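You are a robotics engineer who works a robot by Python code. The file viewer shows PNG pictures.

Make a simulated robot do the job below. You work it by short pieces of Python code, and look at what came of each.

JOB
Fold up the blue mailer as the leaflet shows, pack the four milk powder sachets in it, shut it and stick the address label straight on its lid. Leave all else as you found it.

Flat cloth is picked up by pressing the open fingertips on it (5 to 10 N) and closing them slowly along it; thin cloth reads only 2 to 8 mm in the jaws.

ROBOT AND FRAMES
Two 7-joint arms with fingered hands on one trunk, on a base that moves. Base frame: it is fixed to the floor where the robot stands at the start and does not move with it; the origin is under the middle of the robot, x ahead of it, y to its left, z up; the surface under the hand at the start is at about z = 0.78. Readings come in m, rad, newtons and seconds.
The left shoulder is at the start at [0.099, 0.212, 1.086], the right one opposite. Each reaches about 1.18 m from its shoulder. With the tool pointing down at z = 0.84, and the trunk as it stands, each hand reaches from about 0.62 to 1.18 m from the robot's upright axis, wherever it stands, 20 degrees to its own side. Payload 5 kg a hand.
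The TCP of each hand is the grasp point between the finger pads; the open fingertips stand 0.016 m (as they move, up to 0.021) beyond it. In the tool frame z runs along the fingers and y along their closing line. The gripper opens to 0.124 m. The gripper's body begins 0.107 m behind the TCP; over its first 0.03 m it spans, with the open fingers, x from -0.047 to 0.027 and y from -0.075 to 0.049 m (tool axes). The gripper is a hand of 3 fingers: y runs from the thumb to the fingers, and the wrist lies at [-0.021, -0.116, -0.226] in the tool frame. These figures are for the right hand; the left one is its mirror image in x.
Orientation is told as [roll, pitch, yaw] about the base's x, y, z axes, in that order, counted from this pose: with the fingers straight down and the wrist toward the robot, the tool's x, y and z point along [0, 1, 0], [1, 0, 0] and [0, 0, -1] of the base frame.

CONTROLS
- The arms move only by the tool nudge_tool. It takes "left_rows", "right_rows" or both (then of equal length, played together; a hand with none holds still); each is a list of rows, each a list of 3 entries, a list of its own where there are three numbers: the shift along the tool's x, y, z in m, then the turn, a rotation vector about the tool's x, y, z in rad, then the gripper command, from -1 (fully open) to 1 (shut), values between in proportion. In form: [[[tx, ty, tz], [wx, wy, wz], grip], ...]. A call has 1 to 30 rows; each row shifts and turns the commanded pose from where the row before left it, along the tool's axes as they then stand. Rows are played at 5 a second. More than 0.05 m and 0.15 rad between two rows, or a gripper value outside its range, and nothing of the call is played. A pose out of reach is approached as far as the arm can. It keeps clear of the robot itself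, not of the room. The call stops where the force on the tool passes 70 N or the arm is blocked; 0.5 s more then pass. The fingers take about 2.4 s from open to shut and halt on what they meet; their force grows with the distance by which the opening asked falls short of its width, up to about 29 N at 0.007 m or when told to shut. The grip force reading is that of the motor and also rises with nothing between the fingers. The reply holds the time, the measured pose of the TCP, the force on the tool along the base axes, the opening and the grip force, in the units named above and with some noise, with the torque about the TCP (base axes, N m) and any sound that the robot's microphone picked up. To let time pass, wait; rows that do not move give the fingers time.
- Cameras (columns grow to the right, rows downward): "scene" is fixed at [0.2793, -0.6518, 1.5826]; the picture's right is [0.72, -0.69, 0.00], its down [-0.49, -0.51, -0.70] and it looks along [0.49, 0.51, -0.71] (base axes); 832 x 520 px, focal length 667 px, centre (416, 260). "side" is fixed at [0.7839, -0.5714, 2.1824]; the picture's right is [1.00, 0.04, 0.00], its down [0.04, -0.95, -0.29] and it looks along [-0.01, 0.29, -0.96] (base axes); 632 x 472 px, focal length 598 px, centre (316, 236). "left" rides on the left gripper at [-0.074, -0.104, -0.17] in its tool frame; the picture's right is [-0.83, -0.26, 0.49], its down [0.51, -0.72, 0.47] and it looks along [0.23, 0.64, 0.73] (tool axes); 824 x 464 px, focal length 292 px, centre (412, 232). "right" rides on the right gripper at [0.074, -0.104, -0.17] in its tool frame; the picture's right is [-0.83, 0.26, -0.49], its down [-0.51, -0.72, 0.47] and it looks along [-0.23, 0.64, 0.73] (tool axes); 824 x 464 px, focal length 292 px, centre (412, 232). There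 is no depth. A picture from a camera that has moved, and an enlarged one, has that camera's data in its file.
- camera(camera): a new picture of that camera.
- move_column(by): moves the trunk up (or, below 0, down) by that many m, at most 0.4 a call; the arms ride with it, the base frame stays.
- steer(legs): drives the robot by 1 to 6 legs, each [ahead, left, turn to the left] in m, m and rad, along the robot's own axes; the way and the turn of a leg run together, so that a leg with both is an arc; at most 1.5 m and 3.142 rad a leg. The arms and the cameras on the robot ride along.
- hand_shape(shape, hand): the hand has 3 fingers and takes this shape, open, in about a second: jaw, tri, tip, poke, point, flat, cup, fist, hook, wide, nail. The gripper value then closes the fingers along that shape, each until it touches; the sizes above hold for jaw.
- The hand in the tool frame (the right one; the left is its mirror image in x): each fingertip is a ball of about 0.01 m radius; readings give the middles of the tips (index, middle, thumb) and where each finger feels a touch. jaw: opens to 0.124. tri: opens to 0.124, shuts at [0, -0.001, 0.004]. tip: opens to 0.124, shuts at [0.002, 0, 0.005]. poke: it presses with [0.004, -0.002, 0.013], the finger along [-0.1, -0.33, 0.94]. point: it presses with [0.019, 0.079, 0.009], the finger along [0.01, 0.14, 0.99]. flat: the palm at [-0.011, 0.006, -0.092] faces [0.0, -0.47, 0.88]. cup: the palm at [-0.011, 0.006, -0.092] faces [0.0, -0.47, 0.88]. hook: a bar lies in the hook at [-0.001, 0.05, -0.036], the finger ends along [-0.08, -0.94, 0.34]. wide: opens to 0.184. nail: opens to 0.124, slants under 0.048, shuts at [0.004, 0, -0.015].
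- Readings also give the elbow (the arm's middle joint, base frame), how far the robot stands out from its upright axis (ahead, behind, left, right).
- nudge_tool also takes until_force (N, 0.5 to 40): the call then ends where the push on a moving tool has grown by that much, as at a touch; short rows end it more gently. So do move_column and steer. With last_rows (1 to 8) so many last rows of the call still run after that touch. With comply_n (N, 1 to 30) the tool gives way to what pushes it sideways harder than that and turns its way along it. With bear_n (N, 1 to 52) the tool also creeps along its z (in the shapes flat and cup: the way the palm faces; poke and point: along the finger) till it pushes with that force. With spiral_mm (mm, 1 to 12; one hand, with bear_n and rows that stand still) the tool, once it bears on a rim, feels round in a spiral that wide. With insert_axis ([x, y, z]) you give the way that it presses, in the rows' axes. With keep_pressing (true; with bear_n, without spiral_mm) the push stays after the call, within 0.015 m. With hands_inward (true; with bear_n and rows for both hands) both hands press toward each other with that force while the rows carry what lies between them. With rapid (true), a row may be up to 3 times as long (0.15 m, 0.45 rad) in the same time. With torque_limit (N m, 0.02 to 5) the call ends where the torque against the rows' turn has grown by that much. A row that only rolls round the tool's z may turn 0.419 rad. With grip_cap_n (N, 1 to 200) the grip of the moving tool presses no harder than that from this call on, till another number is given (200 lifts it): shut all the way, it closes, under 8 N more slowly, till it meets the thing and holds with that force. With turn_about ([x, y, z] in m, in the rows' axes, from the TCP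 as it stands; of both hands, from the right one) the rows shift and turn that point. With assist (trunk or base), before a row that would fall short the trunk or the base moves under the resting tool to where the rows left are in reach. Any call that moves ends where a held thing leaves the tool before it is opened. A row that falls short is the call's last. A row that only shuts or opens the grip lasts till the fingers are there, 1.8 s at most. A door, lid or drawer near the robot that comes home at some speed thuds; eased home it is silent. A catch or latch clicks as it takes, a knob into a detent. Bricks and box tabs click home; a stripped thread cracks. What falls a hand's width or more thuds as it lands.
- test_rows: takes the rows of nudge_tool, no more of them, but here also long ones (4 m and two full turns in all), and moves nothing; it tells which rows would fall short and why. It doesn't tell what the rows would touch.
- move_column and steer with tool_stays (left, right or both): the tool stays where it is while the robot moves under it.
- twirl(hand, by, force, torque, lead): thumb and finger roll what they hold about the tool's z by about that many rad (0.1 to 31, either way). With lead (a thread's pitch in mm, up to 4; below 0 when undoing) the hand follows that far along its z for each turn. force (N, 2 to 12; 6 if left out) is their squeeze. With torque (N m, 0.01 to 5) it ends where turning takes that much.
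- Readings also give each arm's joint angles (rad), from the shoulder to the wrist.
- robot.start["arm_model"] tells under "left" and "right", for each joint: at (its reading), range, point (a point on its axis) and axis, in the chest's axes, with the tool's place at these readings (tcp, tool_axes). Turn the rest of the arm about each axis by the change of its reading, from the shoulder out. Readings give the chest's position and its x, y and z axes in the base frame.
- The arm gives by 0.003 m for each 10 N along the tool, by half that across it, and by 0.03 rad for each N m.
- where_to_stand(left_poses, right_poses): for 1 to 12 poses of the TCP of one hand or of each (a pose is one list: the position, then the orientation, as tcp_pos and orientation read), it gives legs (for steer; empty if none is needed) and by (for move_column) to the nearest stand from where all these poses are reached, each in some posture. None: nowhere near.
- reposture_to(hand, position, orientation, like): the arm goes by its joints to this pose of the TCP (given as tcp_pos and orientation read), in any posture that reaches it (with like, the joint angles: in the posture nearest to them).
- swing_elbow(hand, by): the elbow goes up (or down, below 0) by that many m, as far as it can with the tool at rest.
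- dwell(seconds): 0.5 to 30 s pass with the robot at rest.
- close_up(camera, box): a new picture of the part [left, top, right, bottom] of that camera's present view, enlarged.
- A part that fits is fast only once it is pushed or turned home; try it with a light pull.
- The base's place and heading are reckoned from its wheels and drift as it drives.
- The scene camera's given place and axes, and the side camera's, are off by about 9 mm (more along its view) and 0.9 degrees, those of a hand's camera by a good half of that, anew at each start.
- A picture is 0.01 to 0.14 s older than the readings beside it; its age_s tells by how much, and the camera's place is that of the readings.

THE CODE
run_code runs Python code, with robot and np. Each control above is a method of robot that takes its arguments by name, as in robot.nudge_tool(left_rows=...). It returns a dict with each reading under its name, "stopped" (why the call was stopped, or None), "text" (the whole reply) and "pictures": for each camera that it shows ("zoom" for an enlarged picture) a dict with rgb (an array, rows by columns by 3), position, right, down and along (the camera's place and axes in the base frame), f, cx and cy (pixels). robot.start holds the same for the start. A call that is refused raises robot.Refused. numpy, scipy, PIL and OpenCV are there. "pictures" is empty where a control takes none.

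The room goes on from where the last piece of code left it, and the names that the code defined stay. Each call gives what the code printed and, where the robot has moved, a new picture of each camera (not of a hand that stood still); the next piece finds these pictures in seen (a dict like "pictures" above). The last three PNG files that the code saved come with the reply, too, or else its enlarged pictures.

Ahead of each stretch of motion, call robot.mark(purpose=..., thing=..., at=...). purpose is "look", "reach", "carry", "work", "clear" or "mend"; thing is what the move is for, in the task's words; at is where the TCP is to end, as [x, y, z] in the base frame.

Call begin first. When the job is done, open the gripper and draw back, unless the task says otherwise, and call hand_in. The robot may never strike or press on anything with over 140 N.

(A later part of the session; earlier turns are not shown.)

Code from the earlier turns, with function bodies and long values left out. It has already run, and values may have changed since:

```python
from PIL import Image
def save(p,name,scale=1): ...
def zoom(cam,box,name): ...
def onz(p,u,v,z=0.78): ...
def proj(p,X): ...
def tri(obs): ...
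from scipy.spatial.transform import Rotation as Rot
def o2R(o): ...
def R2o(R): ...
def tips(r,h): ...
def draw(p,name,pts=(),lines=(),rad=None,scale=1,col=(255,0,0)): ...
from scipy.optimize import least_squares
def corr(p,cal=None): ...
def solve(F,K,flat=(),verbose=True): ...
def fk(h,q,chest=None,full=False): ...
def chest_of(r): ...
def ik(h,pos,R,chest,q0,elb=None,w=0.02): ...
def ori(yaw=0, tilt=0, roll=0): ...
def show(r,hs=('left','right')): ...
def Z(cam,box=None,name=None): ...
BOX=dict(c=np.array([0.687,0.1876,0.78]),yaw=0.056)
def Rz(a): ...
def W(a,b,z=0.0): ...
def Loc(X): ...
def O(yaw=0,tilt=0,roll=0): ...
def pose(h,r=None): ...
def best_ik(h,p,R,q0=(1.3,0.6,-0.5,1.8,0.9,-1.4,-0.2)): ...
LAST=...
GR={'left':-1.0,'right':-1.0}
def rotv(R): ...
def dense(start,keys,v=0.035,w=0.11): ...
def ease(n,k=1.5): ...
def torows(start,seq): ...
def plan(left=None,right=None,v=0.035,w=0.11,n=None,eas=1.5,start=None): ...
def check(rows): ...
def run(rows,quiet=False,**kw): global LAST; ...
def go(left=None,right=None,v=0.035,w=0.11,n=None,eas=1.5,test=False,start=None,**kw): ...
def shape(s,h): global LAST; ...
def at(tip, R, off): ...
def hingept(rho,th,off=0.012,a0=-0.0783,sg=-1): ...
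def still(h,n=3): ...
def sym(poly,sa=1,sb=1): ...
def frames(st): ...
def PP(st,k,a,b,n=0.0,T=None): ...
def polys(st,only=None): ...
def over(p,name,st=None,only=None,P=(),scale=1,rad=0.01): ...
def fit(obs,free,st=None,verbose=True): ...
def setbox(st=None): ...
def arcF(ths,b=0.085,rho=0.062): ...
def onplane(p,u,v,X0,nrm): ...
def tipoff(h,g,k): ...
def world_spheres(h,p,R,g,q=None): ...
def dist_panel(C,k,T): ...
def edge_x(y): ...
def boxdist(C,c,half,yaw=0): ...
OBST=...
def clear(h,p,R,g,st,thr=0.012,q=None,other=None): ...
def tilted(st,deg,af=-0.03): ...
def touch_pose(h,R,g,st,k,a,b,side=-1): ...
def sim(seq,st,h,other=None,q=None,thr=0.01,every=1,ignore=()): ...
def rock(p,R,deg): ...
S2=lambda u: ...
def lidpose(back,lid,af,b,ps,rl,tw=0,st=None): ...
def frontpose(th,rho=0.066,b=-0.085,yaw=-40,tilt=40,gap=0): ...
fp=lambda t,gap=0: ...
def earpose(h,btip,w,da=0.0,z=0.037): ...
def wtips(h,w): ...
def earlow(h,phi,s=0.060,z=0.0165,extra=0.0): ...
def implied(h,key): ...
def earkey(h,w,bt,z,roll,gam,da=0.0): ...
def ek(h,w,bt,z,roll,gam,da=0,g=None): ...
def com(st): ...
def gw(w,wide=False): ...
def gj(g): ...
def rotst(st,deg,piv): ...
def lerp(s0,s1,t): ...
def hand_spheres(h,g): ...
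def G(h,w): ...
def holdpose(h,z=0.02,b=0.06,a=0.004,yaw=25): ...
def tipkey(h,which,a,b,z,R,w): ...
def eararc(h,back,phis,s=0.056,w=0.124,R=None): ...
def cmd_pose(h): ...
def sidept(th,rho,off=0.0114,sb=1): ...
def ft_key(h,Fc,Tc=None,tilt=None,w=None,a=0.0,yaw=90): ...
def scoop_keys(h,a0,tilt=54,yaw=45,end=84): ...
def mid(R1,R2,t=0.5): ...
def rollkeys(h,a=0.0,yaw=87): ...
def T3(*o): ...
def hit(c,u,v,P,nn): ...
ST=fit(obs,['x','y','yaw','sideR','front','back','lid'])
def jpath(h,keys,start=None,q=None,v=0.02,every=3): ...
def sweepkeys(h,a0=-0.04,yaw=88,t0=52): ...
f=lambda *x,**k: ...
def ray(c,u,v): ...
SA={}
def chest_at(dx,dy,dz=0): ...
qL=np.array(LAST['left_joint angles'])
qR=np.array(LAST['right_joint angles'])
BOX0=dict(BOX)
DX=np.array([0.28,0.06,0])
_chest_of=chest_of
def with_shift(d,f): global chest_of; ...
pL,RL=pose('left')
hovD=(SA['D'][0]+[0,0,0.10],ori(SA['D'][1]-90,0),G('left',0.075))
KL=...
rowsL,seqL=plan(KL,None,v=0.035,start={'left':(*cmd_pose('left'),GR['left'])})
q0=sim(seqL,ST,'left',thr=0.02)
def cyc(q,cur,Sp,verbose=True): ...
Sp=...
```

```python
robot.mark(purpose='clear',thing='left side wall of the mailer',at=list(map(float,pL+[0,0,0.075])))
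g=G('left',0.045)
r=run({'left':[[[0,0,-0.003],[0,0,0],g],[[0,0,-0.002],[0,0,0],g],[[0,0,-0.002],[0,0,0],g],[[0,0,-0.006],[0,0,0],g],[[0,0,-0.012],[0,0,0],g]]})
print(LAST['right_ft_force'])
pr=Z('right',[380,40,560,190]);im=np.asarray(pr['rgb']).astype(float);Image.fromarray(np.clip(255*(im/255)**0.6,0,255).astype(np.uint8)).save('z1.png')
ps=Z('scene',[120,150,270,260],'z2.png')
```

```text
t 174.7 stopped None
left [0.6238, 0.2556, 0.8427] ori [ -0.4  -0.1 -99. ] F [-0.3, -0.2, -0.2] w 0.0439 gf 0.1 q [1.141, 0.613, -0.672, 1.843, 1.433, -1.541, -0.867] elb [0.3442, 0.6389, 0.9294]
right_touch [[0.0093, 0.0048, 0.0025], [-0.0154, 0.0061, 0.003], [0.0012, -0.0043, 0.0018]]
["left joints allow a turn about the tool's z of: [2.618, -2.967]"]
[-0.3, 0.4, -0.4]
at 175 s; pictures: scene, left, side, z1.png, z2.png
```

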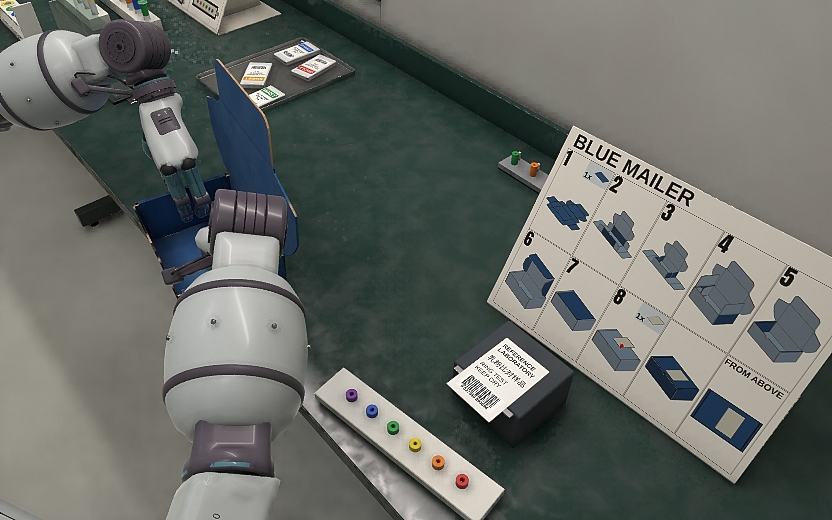

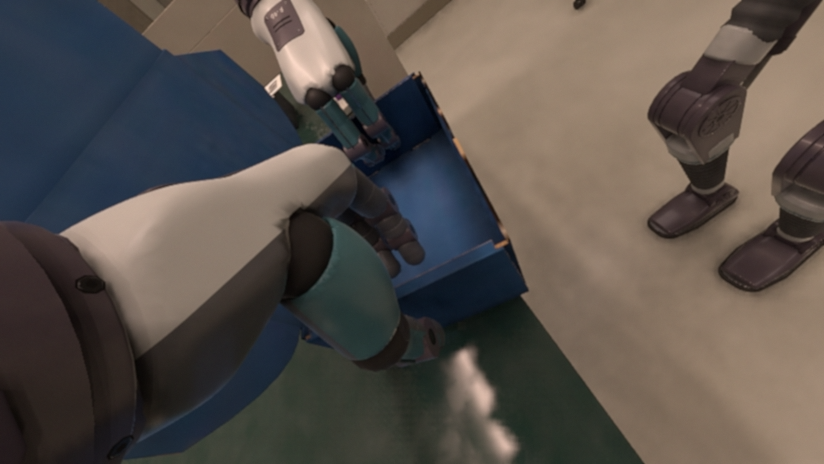

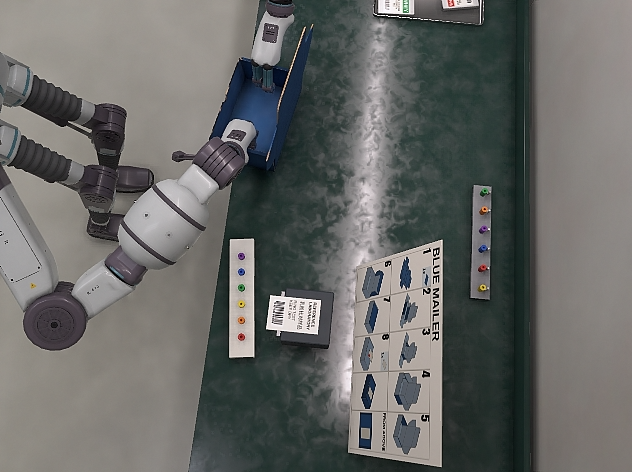

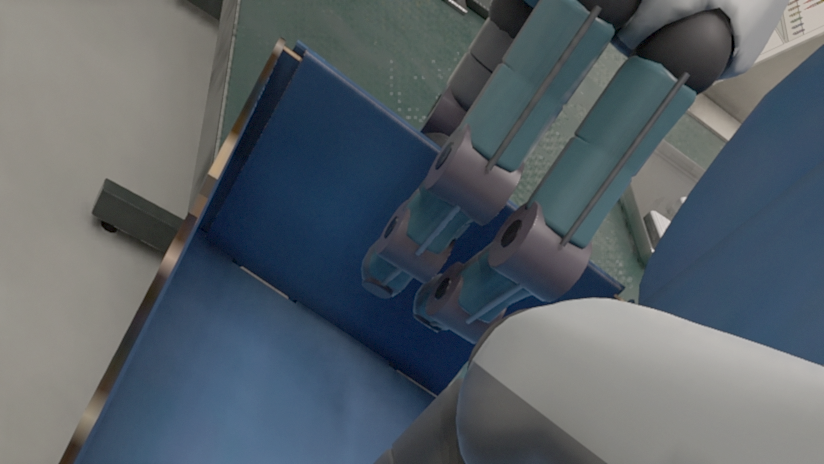

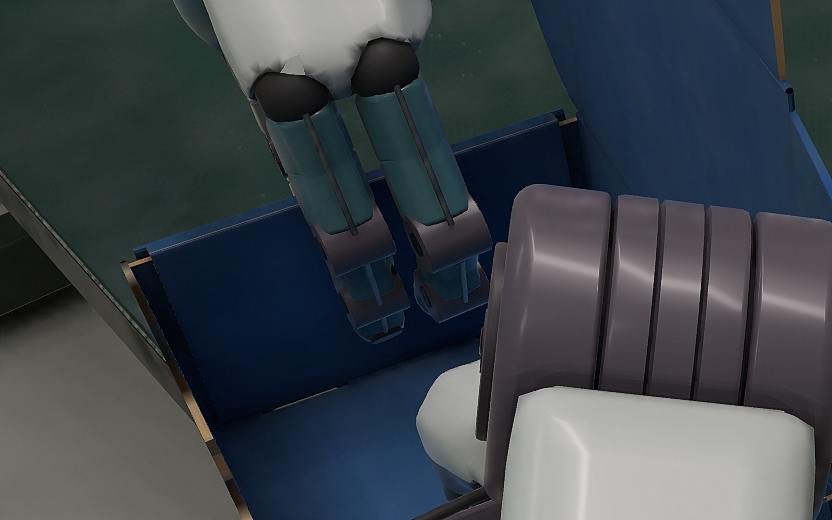

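```python
DX=np.array([0.30,0,0])
pL,RL=pose('left')
hovD=(SA['D'][0]+[0,0,0.10],ori(SA['D'][1]-90,0),G('left',0.072))
KL=[(pL+[0,0.002,0.052],RL,G('left',0.05)),(pL+[0.02,0.14,0.062],mid(RL,hovD[1],0.4),G('left',0.065)),(hovD[0]-DX,hovD[1],hovD[2])]
rowsL,seqL=plan(KL,None,v=0.04)
q0=sim(seqL,ST,'left',thr=0.015)
robot.mark(purpose='reach',thing='milk powder sachets on the tray',at=list(map(float,hovD[0])))
r=run(rowsL)
pl=Z('left',None);save(pl,'z1.png',1.5)
pcs=Z('scene',[20,0,200,130],'z2.png')
```

```text
left end q [ 0.95  1.01 -0.27  1.68  1.43 -1.3  -0.56] elbow [0.22 0.78 1.01]
t 177.7 stopped None
left [0.7076, 0.6073, 0.8947] ori [ -0.3  -0.3 -47. ] F [-1.0, 0.8, -0.3] w 0.0712 gf 0.1 q [0.944, 1.012, -0.267, 1.681, 1.438, -1.302, -0.569] elb [0.2207, 0.7822, 1.0106]
right_touch [[0.0073, 0.0052, 0.0023], [-0.0154, 0.006, 0.0026], [0.0016, -0.0038, 0.002]]
["left joints allow a turn about the tool's z of: [2.618, -1.92]"]
at 178 s; pictures: scene, left, side, z1.png, z2.png
```

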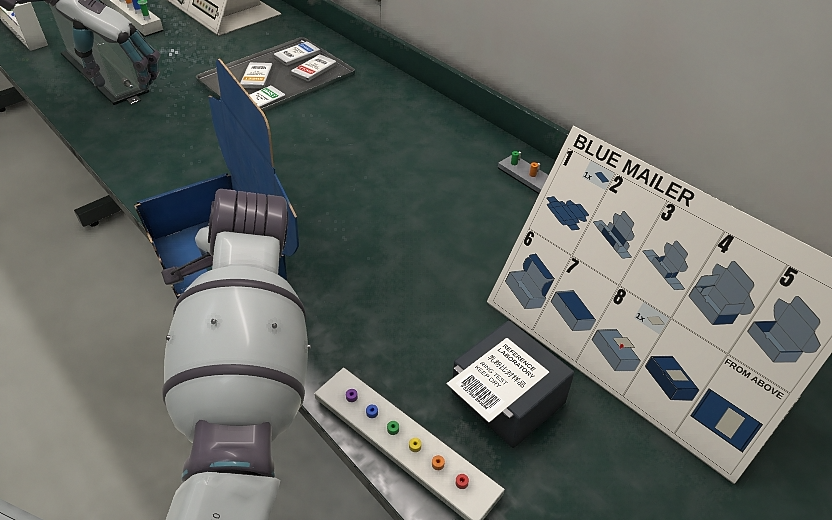

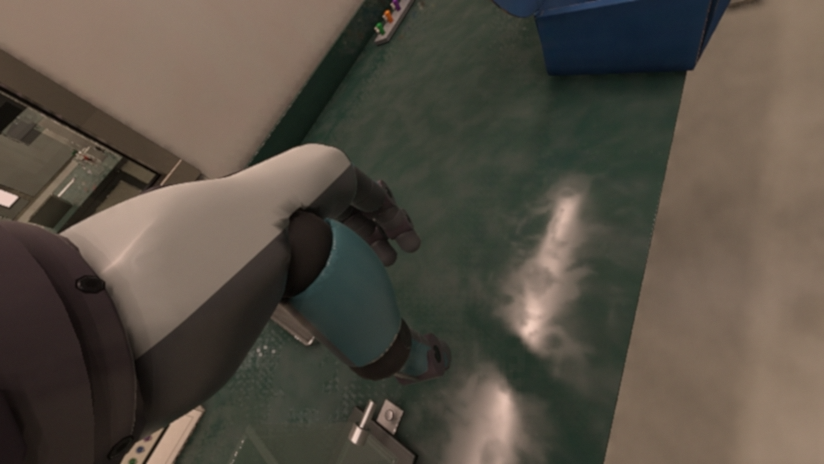

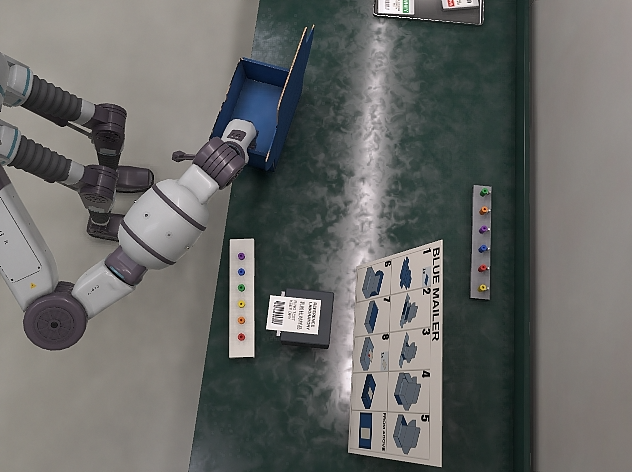

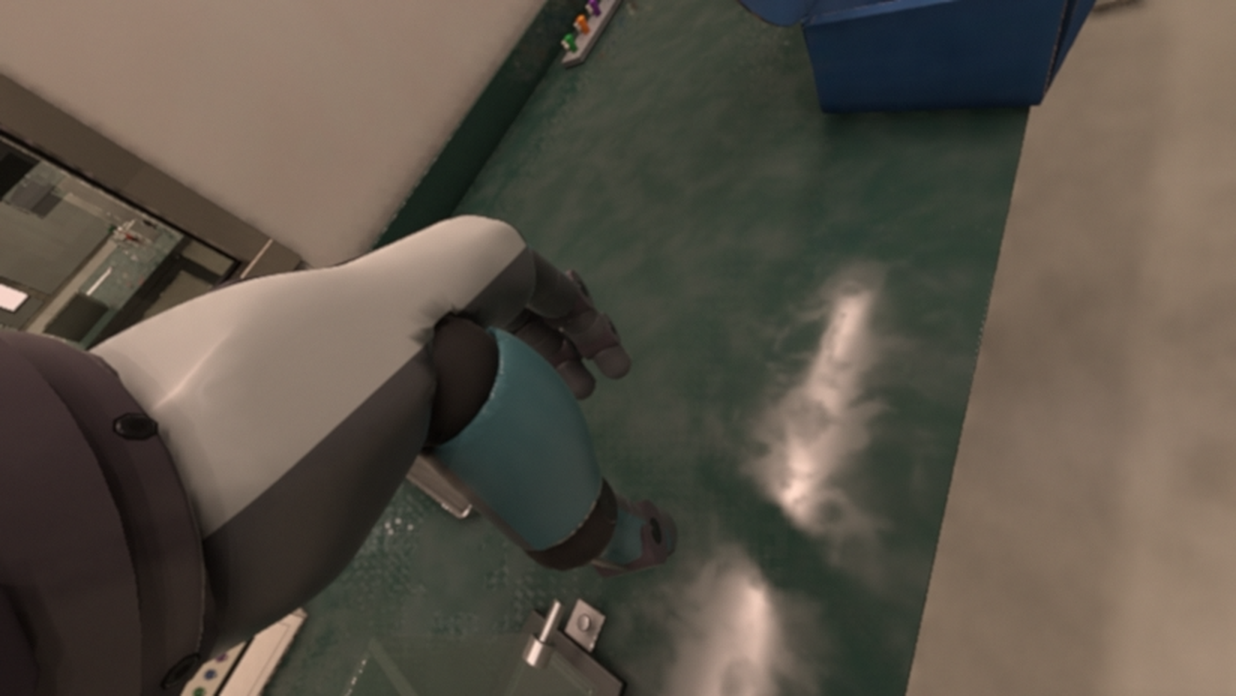

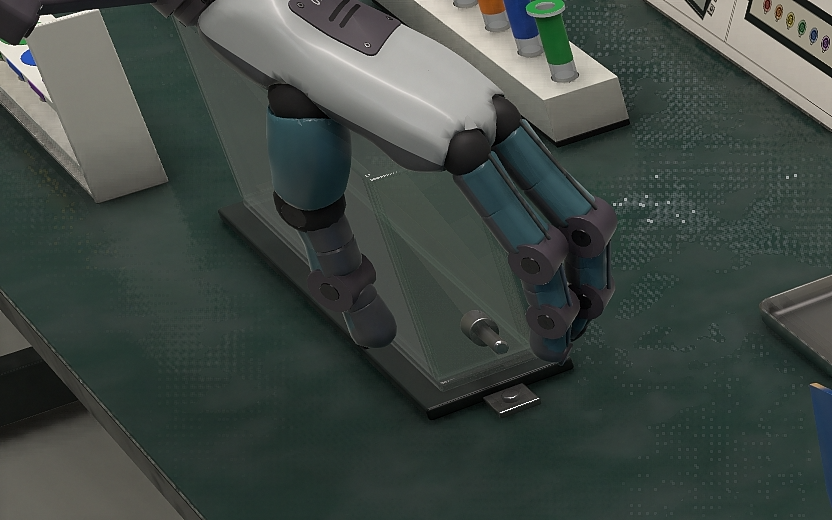

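```python
for x in[(433,417),(574,370),(219,216),(440,384),(545,352)]: print(x,np.round(onz(corr(pcs),*x,0.785),3))
B0=onz(corr(pcs),440,384,0.79)
o,d=ray(corr(pcs),366,176);t=((B0-o)[:2]@d[:2])/(d[:2]@d[:2]);print('top',np.round(o+d*t,3),np.round(B0,3))
print(LAST['stands out'])
Sp=dict(ST);Sp.update(x=ST['x']+0.3)
with_shift(DX,lambda:cyc(np.array(LAST['left_joint angles']),hovD,Sp))
print(with_shift(DX,lambda:clear('right',pose('right')[0]+DX,pose('right')[1],GR['right'],Sp,0.12,np.array(LAST['right_joint angles']))).keys())
print({k:v for k,v in with_shift(DX,lambda:clear('right',pose('right')[0]+DX,pose('right')[1],GR['right'],Sp,0.12,np.array(LAST['right_joint angles']))).items() if k.split('-')[1] in OBST})
```

```text
(433, 417) [0.716 0.724 0.785]
(574, 370) [0.795 0.716 0.785]
(219, 216) [0.729 1.023 0.785]
(440, 384) [0.734 0.753 0.785]
(545, 352) [0.793 0.744 0.785]
top [0.731 0.745 0.913] [0.732 0.745 0.79 ]
[0.787, 0.261, 0.701, 0.666]
   D [ 1.18  0.75 -0.54  1.79  1.57 -1.62 -0.94] [0.63 0.7  0.97] 1.61 {'forearm-case': 5, 'wrist-wingL': 27, 'elbow-case': 30, 'wrist-tuck': 32, 'wrist-lid': 32, 'flange-lid': 35, 'flange-wingL': 35, 'flange-tuck': 40, 'palm-lid': 40}
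   C [ 1.18  0.75 -0.53  1.79  1.57 -1.63 -0.94] [0.63 0.7  0.97] 1.64 {'forearm-case': 15, 'wrist-wingL': 26, 'elbow-case': 30, 'wrist-tuck': 31, 'wrist-lid': 31, 'flange-lid': 35, 'flange-wingL': 35, 'flange-tuck': 39, 'palm-lid': 39}
   A [ 1.18  0.76 -0.54  1.79  1.57 -1.62 -0.94] [0.63 0.7  0.97] 1.05 {'wrist-wingL': 26, 'elbow-case': 30, 'wrist-lid': 31, 'wrist-tuck': 32, 'flange-lid': 35, 'flange-wingL': 35, 'flange-tuck': 39, 'palm-lid': 39}
   B [ 1.18  0.76 -0.54  1.79  1.58 -1.62 -0.94] [0.63 0.7  0.98] 0.67 {'wrist-wingL': 24, 'elbow-case': 30, 'wrist-lid': 30, 'wrist-tuck': 31, 'flange-lid': 35, 'flange-wingL': 35, 'palm-lid': 39}
dict_keys(['thbT-sideR', 'midT-innerR', 'thbT-earFR', 'idxT-innerR', 'thb-sideR', 'midT-earBR', 'thbT-innerR', 'thb-earFR', 'idxT-earFR', 'midT-sideR', 'idxT-sideR', 'thbT-earBR', 'thb-innerR', 'thb-rollR', 'idx-innerR', 'midT-earFR', 'thb-earBR', 'thbT-rollR', 'idx-earFR', 'idxT-earBR', 'mid-innerR', 'idx-sideR', 'mid-earBR', 'idx-rollR', 'mid-sideR', 'idx-earBR', 'midT-base', 'idxT-base', 'thbT-base', 'midT-table', 'idxT-table', 'mid-earFR', 'idxT-rollR', 'thbT-table', 'mid-rollR', 'forearm-leaflet', 'midT-rollR', 'mid-base', 'mid-table', 'idx-base', 'idx-table', 'flange-wingR', 'palm-rollR', 'palm-innerR', 'palm-sideR', 'thb-base', 'thb-table', 'idx-front', 'palm-lid', 'palm-earFR', 'wrist-wingR', 'palm-wingR', 'idxT-front', 'palm-earBR', 'mid-back', 'thb-front', 'mid-lid', 'midT-back', 'thbT-front', 'midT-lid', 'mid-wingR', 'wrist-leaflet', 'palm-front', 'palm-back', 'midT-wingR', 'cam-wingR', 'flange-lid', 'thbT-back', 'thb-wingR', 'mid-front', 'midT-front', 'thb-back', 'flange-tuck', 'idx-back', 'idxT-back', 'palm-tuck', 'idx-lid', 'forearm-dispenser', 'thb-lid', 'thbT-wingR', 'thbT-lid', 'idx-wingR', 'wrist-lid', 'idxT-lid',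 'wrist-tuck', 'idxT-wingR', 'elbow-rack', 'flange-sideR', 'cam-lid', 'flange-rollR', 'flange-innerR', 'mid-tuck', 'elbow-dispenser', 'cam-tuck', 'flange-earBR', 'palm-base', 'flange-earFR', 'palm-table', 'forearm-wingR'])
{'midT-table': 26, 'idxT-table': 26, 'thbT-table': 27, 'forearm-leaflet': 30, 'mid-table': 39, 'idx-table': 42, 'thb-table': 52, 'wrist-leaflet': 67, 'forearm-dispenser': 84, 'elbow-rack': 93, 'elbow-dispenser': 108, 'palm-table': 119}
at 178 s; pictures: none, as the robot has not moved
```

```python
pR0=pose('right')[0].copy()
robot.mark(purpose='carry',thing='the mailer, onto the table near the sachet tray',at=list(map(float,pR0+DX)))
r=robot.steer(legs=[[0.30,0.0,0.0]]);LAST=dict(LAST);LAST.update(r);show(r);print(r['robot x, y, heading'],r['chest position'])
pl=Z('left',None);save(pl,'z1.png',1.5)
pd=Z('side',[300,0,500,200],'z2.png')
ps=Z('scene',[200,0,460,240],'z3.png')
```

```text
t 180.4 stopped None
left [1.0001, 0.6155, 0.8943] ori [  0.1   0.1 -46.5] F [0.3, -0.5, 0.7] w 0.0712 gf 0.1 q [0.942, 1.014, -0.269, 1.688, 1.429, -1.3, -0.565] elb [0.5119, 0.7865, 1.0113]
right [0.8694, 0.0398, 0.8205] ori [ 0.2 -0.2 74.9] F [-0.4, -0.7, -0.3] w 0.0125 gf 29.0 q [1.037, 0.899, -0.749, 2.086, 1.314, -1.182, -0.449] elb [0.5629, -0.3992, 0.9749]
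right_touch [[0.0081, 0.0056, 0.003], [-0.0142, 0.0048, 0.0022], [0.0014, -0.0045, 0.0022]]
[0.2997, 0.1696, 0.008] [0.351, 0.1724, 1.2406]
at 180 s; pictures: scene, right, left, side, z1.png, z2.png, z3.png
```

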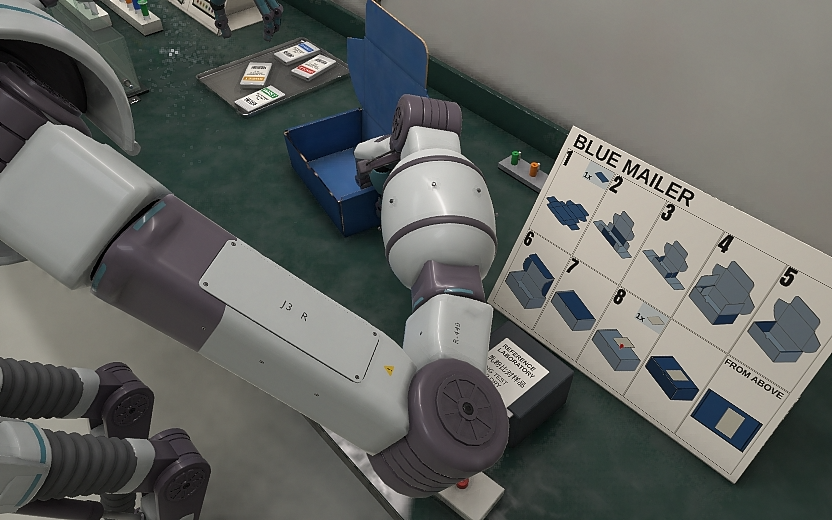

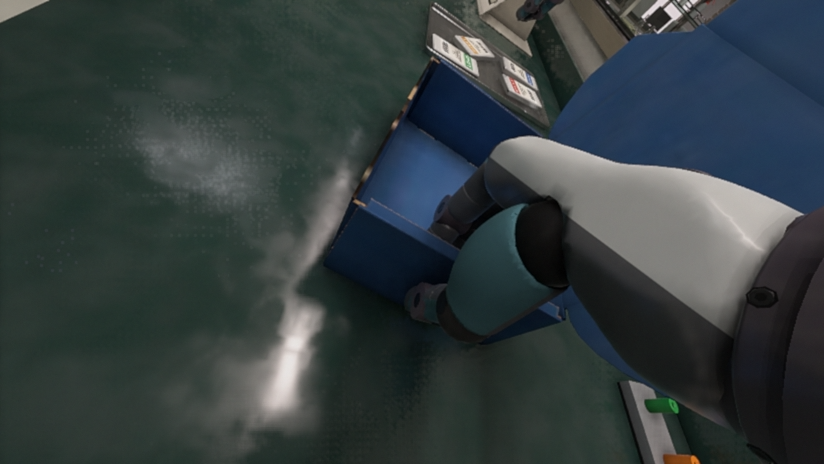

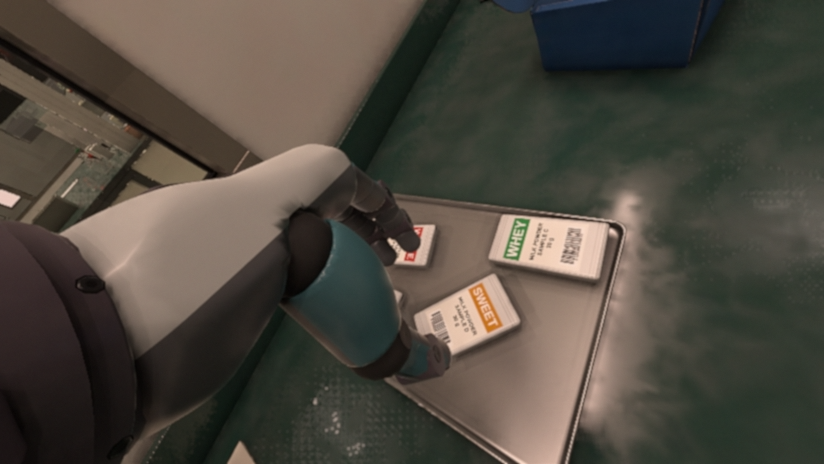

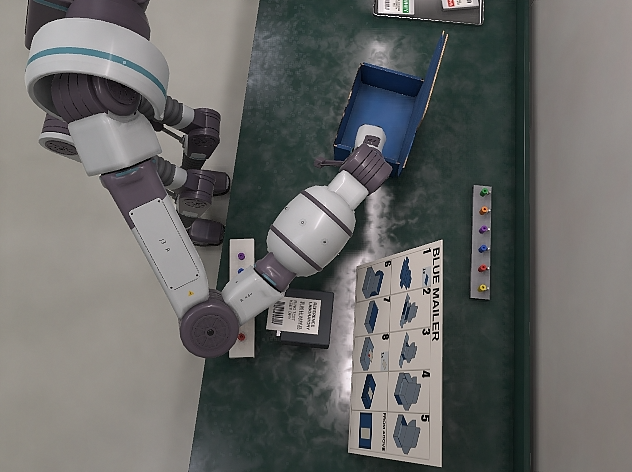

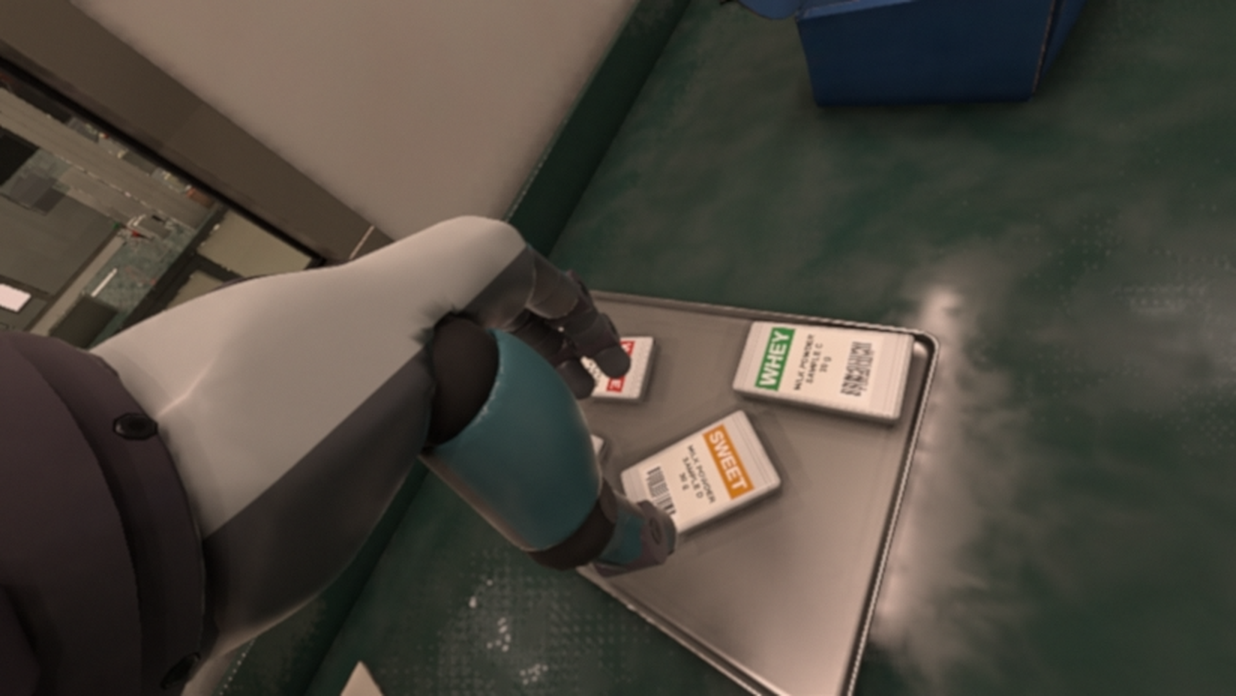

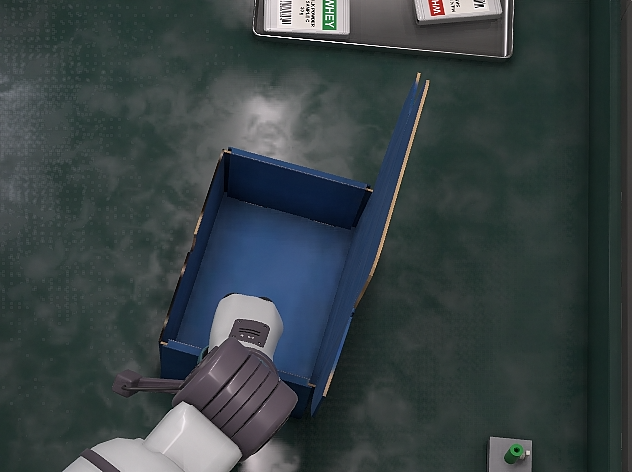

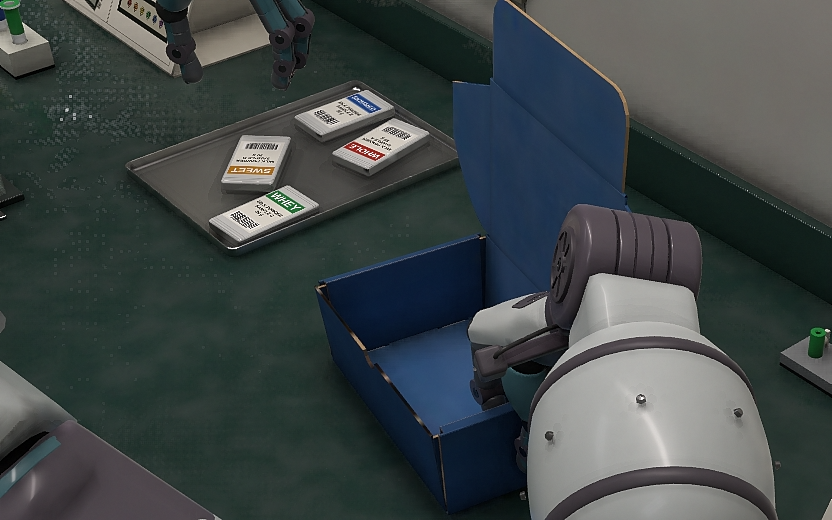

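```python
def rect(c,ya,L=0.1,Wd=0.056):
    R=Rz(np.radians(ya));P=[np.array(c)+R@np.array([sx*L/2,sy*Wd/2,0]) for sx,sy in[(-1,-1),(1,-1),(1,1),(-1,1),(-1,-1)]];return [[a,b] for a,b in zip(P[:-1],P[1:])]
LS=sum([rect(*SA[k]) for k in SA],[])
plz=Z('left',[370,180,660,380]);draw(corr(plz),'z1.png',list(tips(LAST,'left')),LS,rad=0.01,scale=1.4)
ST['x']+=0.3
obs=[(pd,223,150,'front',(-0.158,0.118,0)),(pd,160,343,'front',(-0.158,-0.118,0)),(pd,418,74,'wingL',(0.2756,0.1815,0)),(pd,327,395,'wingR',(0.2756,-0.1815,0)),(ps,317,288,'front',(-0.158,0.118,0)),(ps,435,438,'front',(-0.158,-0.118,0)),(ps,447,514,'base',(-0.0795,-0.1195,-0.001)),(ps,453,81,'wingL',(0.2756,0.1815,0))]
ST=fit(obs,['x','y','yaw','front','lid']);setbox()
pr=Z('right');over(pr,'z2.png',ST,scale=1.4)
psz=Z('scene',[200,0,340,120]);draw(corr(psz),'z3.png',list(tips(LAST,'left')),LS,rad=0.01)
print(np.round([Loc(t) for t in tips(LAST,'right')],4))
```

```text
{'x': 0.9105, 'y': 0.1491, 'yaw': -13.9, 'front': 85.8, 'lid': 1.7}
res mm [1.1 1.4 0.9 3.1 1.7 0.9 0.7 1.9]
[[-0.0232 -0.1039  0.0376]
 [ 0.0011 -0.1045  0.0387]
 [-0.0139 -0.1285  0.039 ]]
at 180 s; pictures: z1.png, z2.png, z3.png
```

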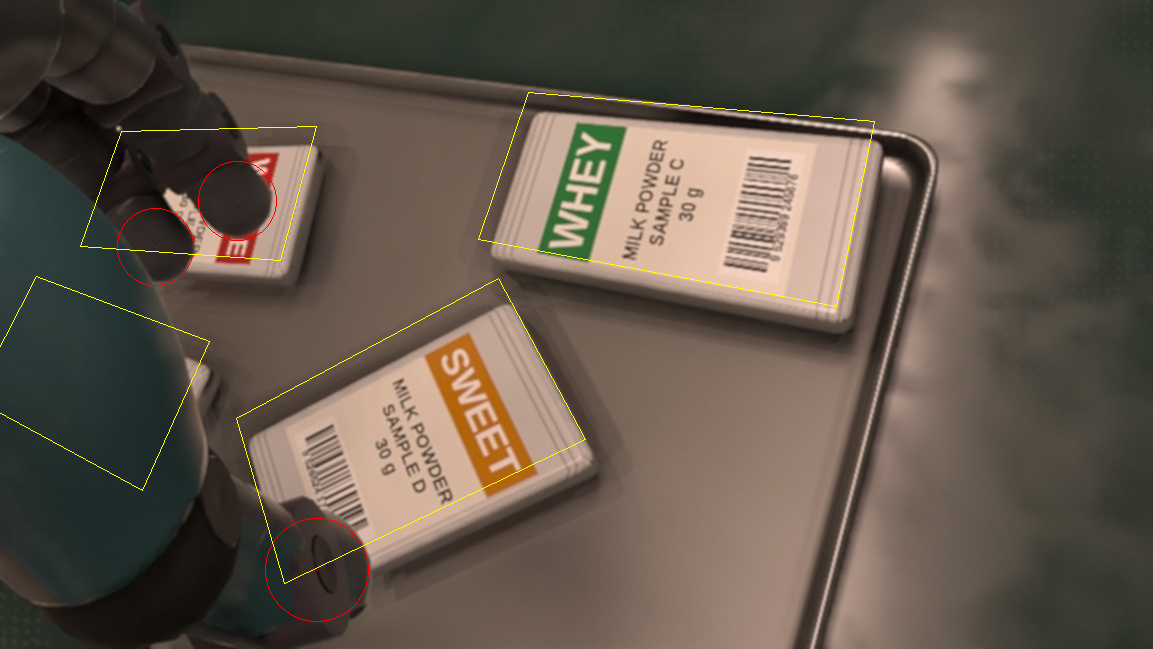

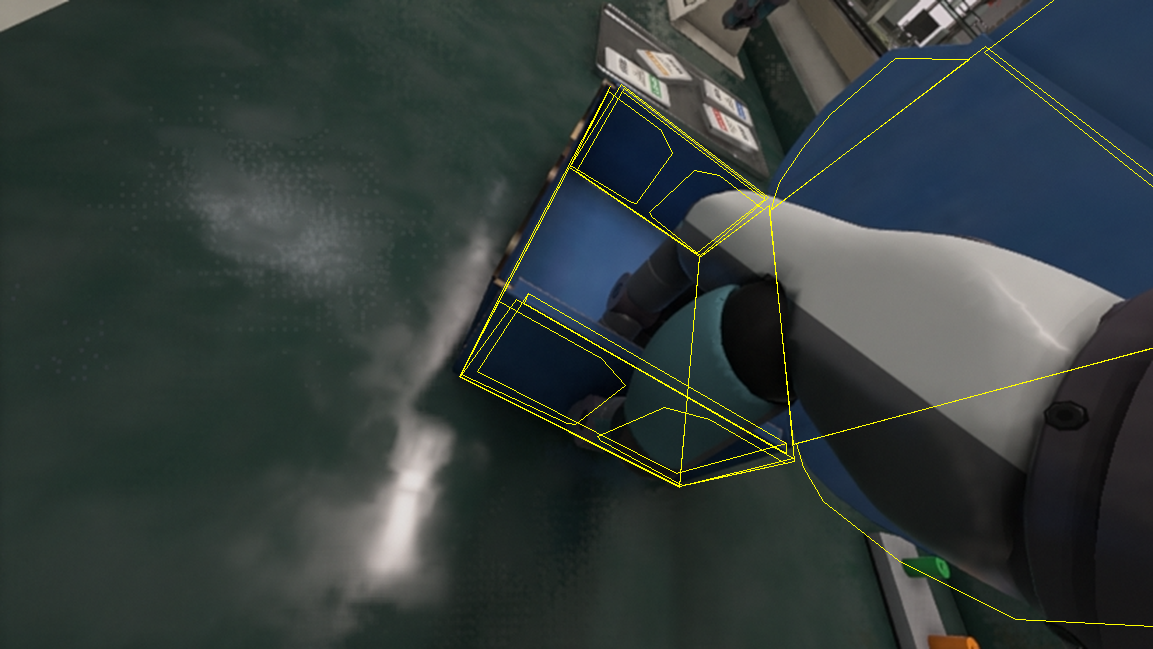

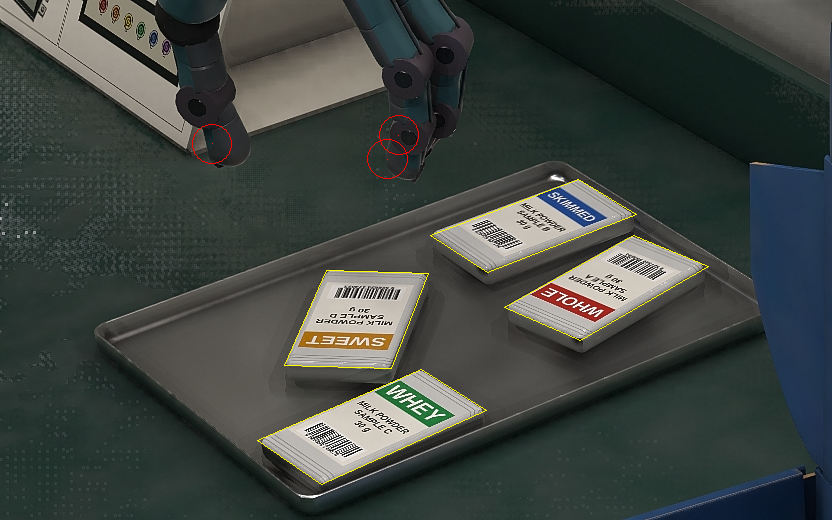

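```python
def corner(k,sx,sy,L=0.099,Wd=0.055): return SA[k][0]+Rz(np.radians(SA[k][1]))@np.array([sx*L/2,sy*Wd/2,0])
pairs=[(plz,533,111,corner('C',1,-1)),(plz,883,141,corner('C',-1,-1)),(plz,846,322,corner('C',-1,1)),(plz,490,253,corner('C',1,1)),
(plz,509,302,corner('D',-1,-1)),(plz,598,466,corner('D',-1,1)),(plz,249,437,corner('D',1,-1)),(plz,324,145,corner('A',-1,-1)),(plz,290,278,corner('A',-1,1)),
(pr,497,283,PP(ST,'front',-0.158,-0.118)),(pr,604,82,PP(ST,'front',-0.158,0.118)),(pr,453,373,PP(ST,'base',-0.0795,-0.1195,-0.001))]
def dr(x,X): return Rz(x[2])@(np.array(X)-[0.9,0.3,0])+[0.9+x[0],0.3+x[1],0]
def res(x):
    out=[]
    for p,u_,v_,X in pairs:
        c=corr(p);Y=dr(x,X);d=(Y-c['position'])@c['along'];out+=list((proj(c,Y)-np.array([u_,v_])/1.4)*d/c['f']*1000)
    return np.array(out)
s=least_squares(res,[0,0,0],loss='soft_l1');print(s.x,np.degrees(s.x[2]),np.round(s.fun.reshape(-1,2),1).tolist())
_corr0=corr
DR=s.x.copy()
def corr(p,cal=None):
    q=_corr0(p,cal)
    if p['cam'] in('scene','side'):
        R=Rz(DR[2]);q['position']=dr(DR,q['position'])
        for k in('right','down','along'): q[k]=R@q[k]
    return q
SA0={k:(v[0].copy(),v[1]) for k,v in SA.items()};OBST0={k:(v[0].copy(),v[1].copy(),v[2]) for k,v in OBST.items()}
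def apply_drift():
    for k,v in SA0.items(): SA[k]=(dr(DR,v[0]),v[1]+np.degrees(DR[2]))
    for k,v in OBST0.items(): OBST[k]=(dr(DR,v[0]),v[1],v[2]+DR[2])
apply_drift()
ST=fit(obs,['x','y','yaw','front','lid']);setbox()
LS=sum([rect(*SA[k]) for k in SA],[])
draw(corr(plz),'z1.png',list(tips(LAST,'left')),LS,rad=0.01,scale=1.4)
over(pr,'z2.png',ST,scale=1.4)
draw(corr(psz),'z3.png',list(tips(LAST,'left')),LS,rad=0.01)
print(np.round([Loc(t) for t in tips(LAST,'right')],4));print(SA)
```

```text
[-0.0037  0.0048  0.0054] 0.30705206130125023 [[1.8, -0.7], [1.7, -0.3], [1.8, 1.0], [0.1, 1.0], [-0.1, -0.8], [-0.1, -0.9], [-1.5, 1.1], [-1.3, -1.1], [-1.5, -0.8], [-0.2, 0.7], [2.3, -1.1], [0.5, -1.9]]
{'x': 0.9076, 'y': 0.154, 'yaw': -13.6, 'front': 85.8, 'lid': 1.7}
res mm [1.1 1.4 0.9 3.1 1.7 0.9 0.7 1.9]
[[-0.0197 -0.1078  0.0376]
 [ 0.0046 -0.1086  0.0387]
 [-0.0106 -0.1325  0.039 ]]
{'B': (array([1.1334, 0.6305, 0.794 ]), np.float64(-2.0746261175910385)), 'A': (array([1.1205, 0.5479, 0.794 ]), np.float64(8.46804539065173)), 'D': (array([1.0033, 0.6122, 0.794 ]), np.float64(43.54049672516155)), 'C': (array([0.9471, 0.5176, 0.794 ]), np.float64(0.30705206130125023))}
at 180 s; pictures: z1.png, z2.png, z3.png
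```

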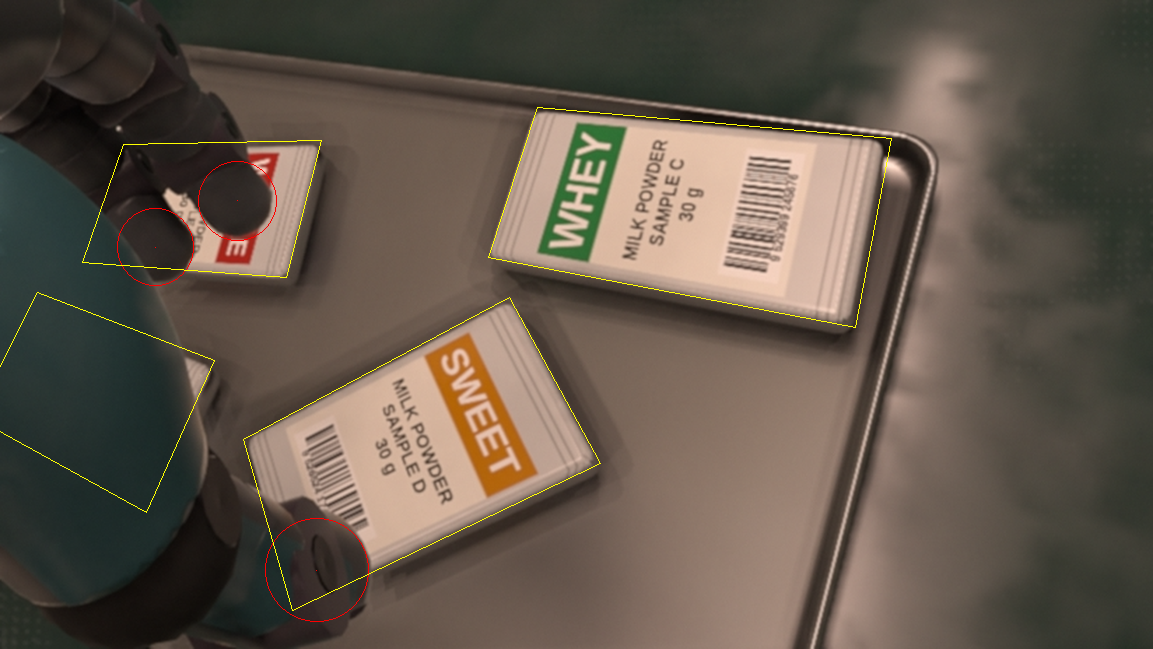

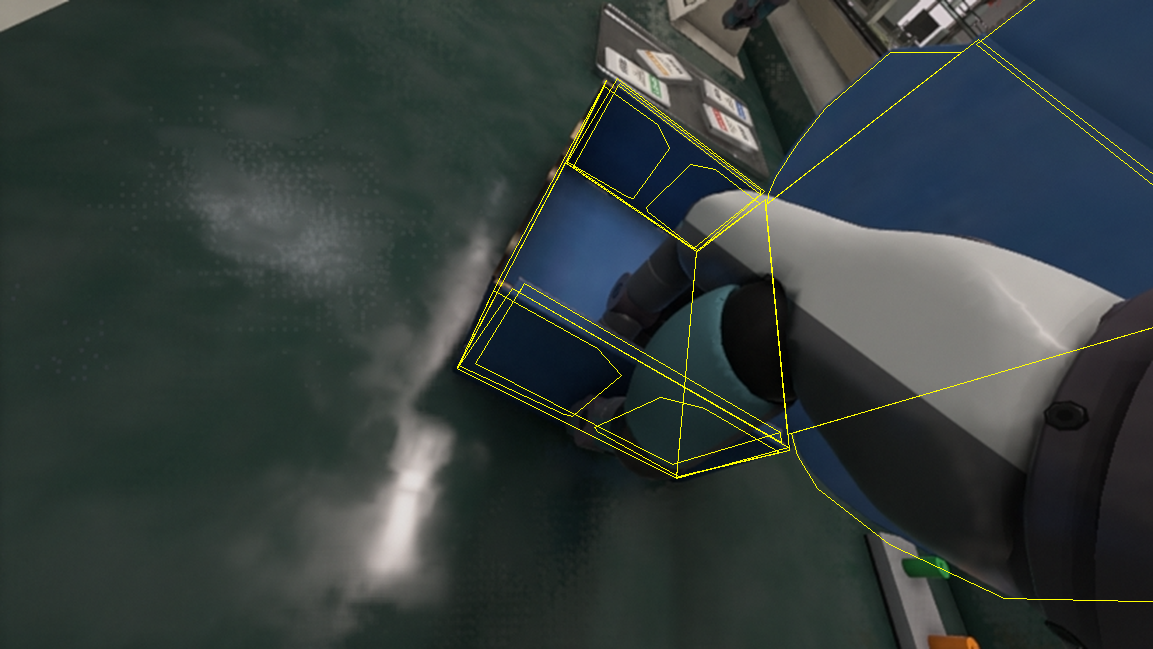

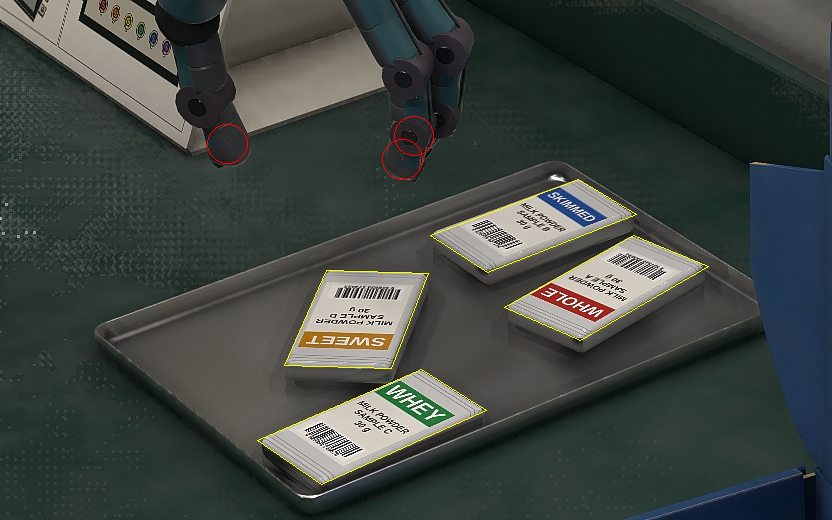

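```python
ST['x']-=0.001;ST['y']-=0.002;setbox()
print(LAST['left_fingertips'])
qn=np.array(LAST['left_joint angles']);pL,RL=pose('left')
for ez in(None,1.06,1.1,1.15):
    q=qn.copy()
    if ez:
        for i in range(12): q,e,er,P=ik('left',pL,RL,chest_of(LAST),q,elb=ez)
    q1=q.copy()
    for z in np.linspace(pL[2],0.8,6):
        p=np.array([*SA['D'][0][:2],z]);q,e,er,P=ik('left',p,RL,chest_of(LAST),q)
    print(ez,np.round(q1,2),np.round(P[3],3),{k:v for k,v in clear('left',p,RL,GR['left'],ST,0.1,q).items() if k.split('-')[0] in('forearm','elbow','wrist','cam')})
```

```text
[[-0.0091, 0.0444, 0.0053], [0.0165, 0.0452, 0.005], [0.0001, -0.0468, 0.004]]
None [ 0.94  1.01 -0.27  1.69  1.43 -1.3  -0.56] [0.502 0.769 0.978] {'forearm-case': 6}
1.06 [ 1.04  1.12 -0.47  1.68  1.53 -1.17 -0.55] [0.504 0.795 1.025] {'forearm-case': 26}
1.1 [ 1.17  1.2  -0.68  1.68  1.62 -1.07 -0.55] [0.509 0.811 1.065] {'forearm-case': 42}
1.15 [ 1.44  1.28 -1.05  1.68  1.73 -0.95 -0.57] [0.521 0.824 1.118] {'forearm-case': 60}
at 180 s; pictures: none, as the robot has not moved
```

```python
def skey(k,z,w,dy=0.0):
    c,ya=SA[k];R=ori(ya-90,0);return np.array([c[0],c[1],z])+R@np.array([-0.002,dy,0]),R,G('left',w)
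robot.mark(purpose='reach',thing='milk powder sachet D (sweet)',at=list(map(float,skey('D',0.8,0.07)[0])))
r=robot.swing_elbow(hand='left',by=0.08);LAST=dict(LAST);LAST.update(r);show(r,['left'])
r=go([skey('D',0.84,0.072),skey('D',0.809,0.072)],None,v=0.025)
print({k:v for k,v in clear('left',*pose('left'),GR['left'],ST,0.1,np.array(LAST['left_joint angles'])).items() if k.split('-')[0] in('forearm','elbow','wrist','cam')})
plz=Z('left',[330,180,570,400]);draw(corr(plz),'z1.png',list(tips(LAST,'left')),LS,rad=0.01,scale=1.4)
psz=Z('scene',[200,20,340,120]);draw(corr(psz),'z2.png',list(tips(LAST,'left')),LS,rad=0.01)
```

```text
t 181.7 stopped None
left [1.0005, 0.6158, 0.8939] ori [  0.1   0.2 -46.5] F [-0.3, -0.3, 0.4] w 0.0712 gf 0.0 q [1.138, 1.194, -0.639, 1.688, 1.6, -1.087, -0.553] elb [0.509, 0.824, 1.091]
right_touch [[0.0075, 0.0053, 0.0034], [-0.0141, 0.0053, 0.002], [0.0015, -0.0039, 0.0018]]
t 183.0 stopped None
left [1.0025, 0.6111, 0.8103] ori [  0.1   0.1 -46.5] F [0.4, 0.1, 0.3] w 0.0712 gf 0.1 q [1.047, 1.138, -0.66, 1.63, 1.559, -0.988, -0.616] elb [0.5069, 0.809, 1.0589]
right_touch [[0.0087, 0.0054, 0.0035], [-0.0144, 0.005, 0.0017], [0.0008, -0.0035, 0.0026]]
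["left joints allow a turn about the tool's z of: [2.618, -3.142]"]
{'forearm-case': 46}
at 183 s; pictures: scene, left, side, z1.png, z2.png
```

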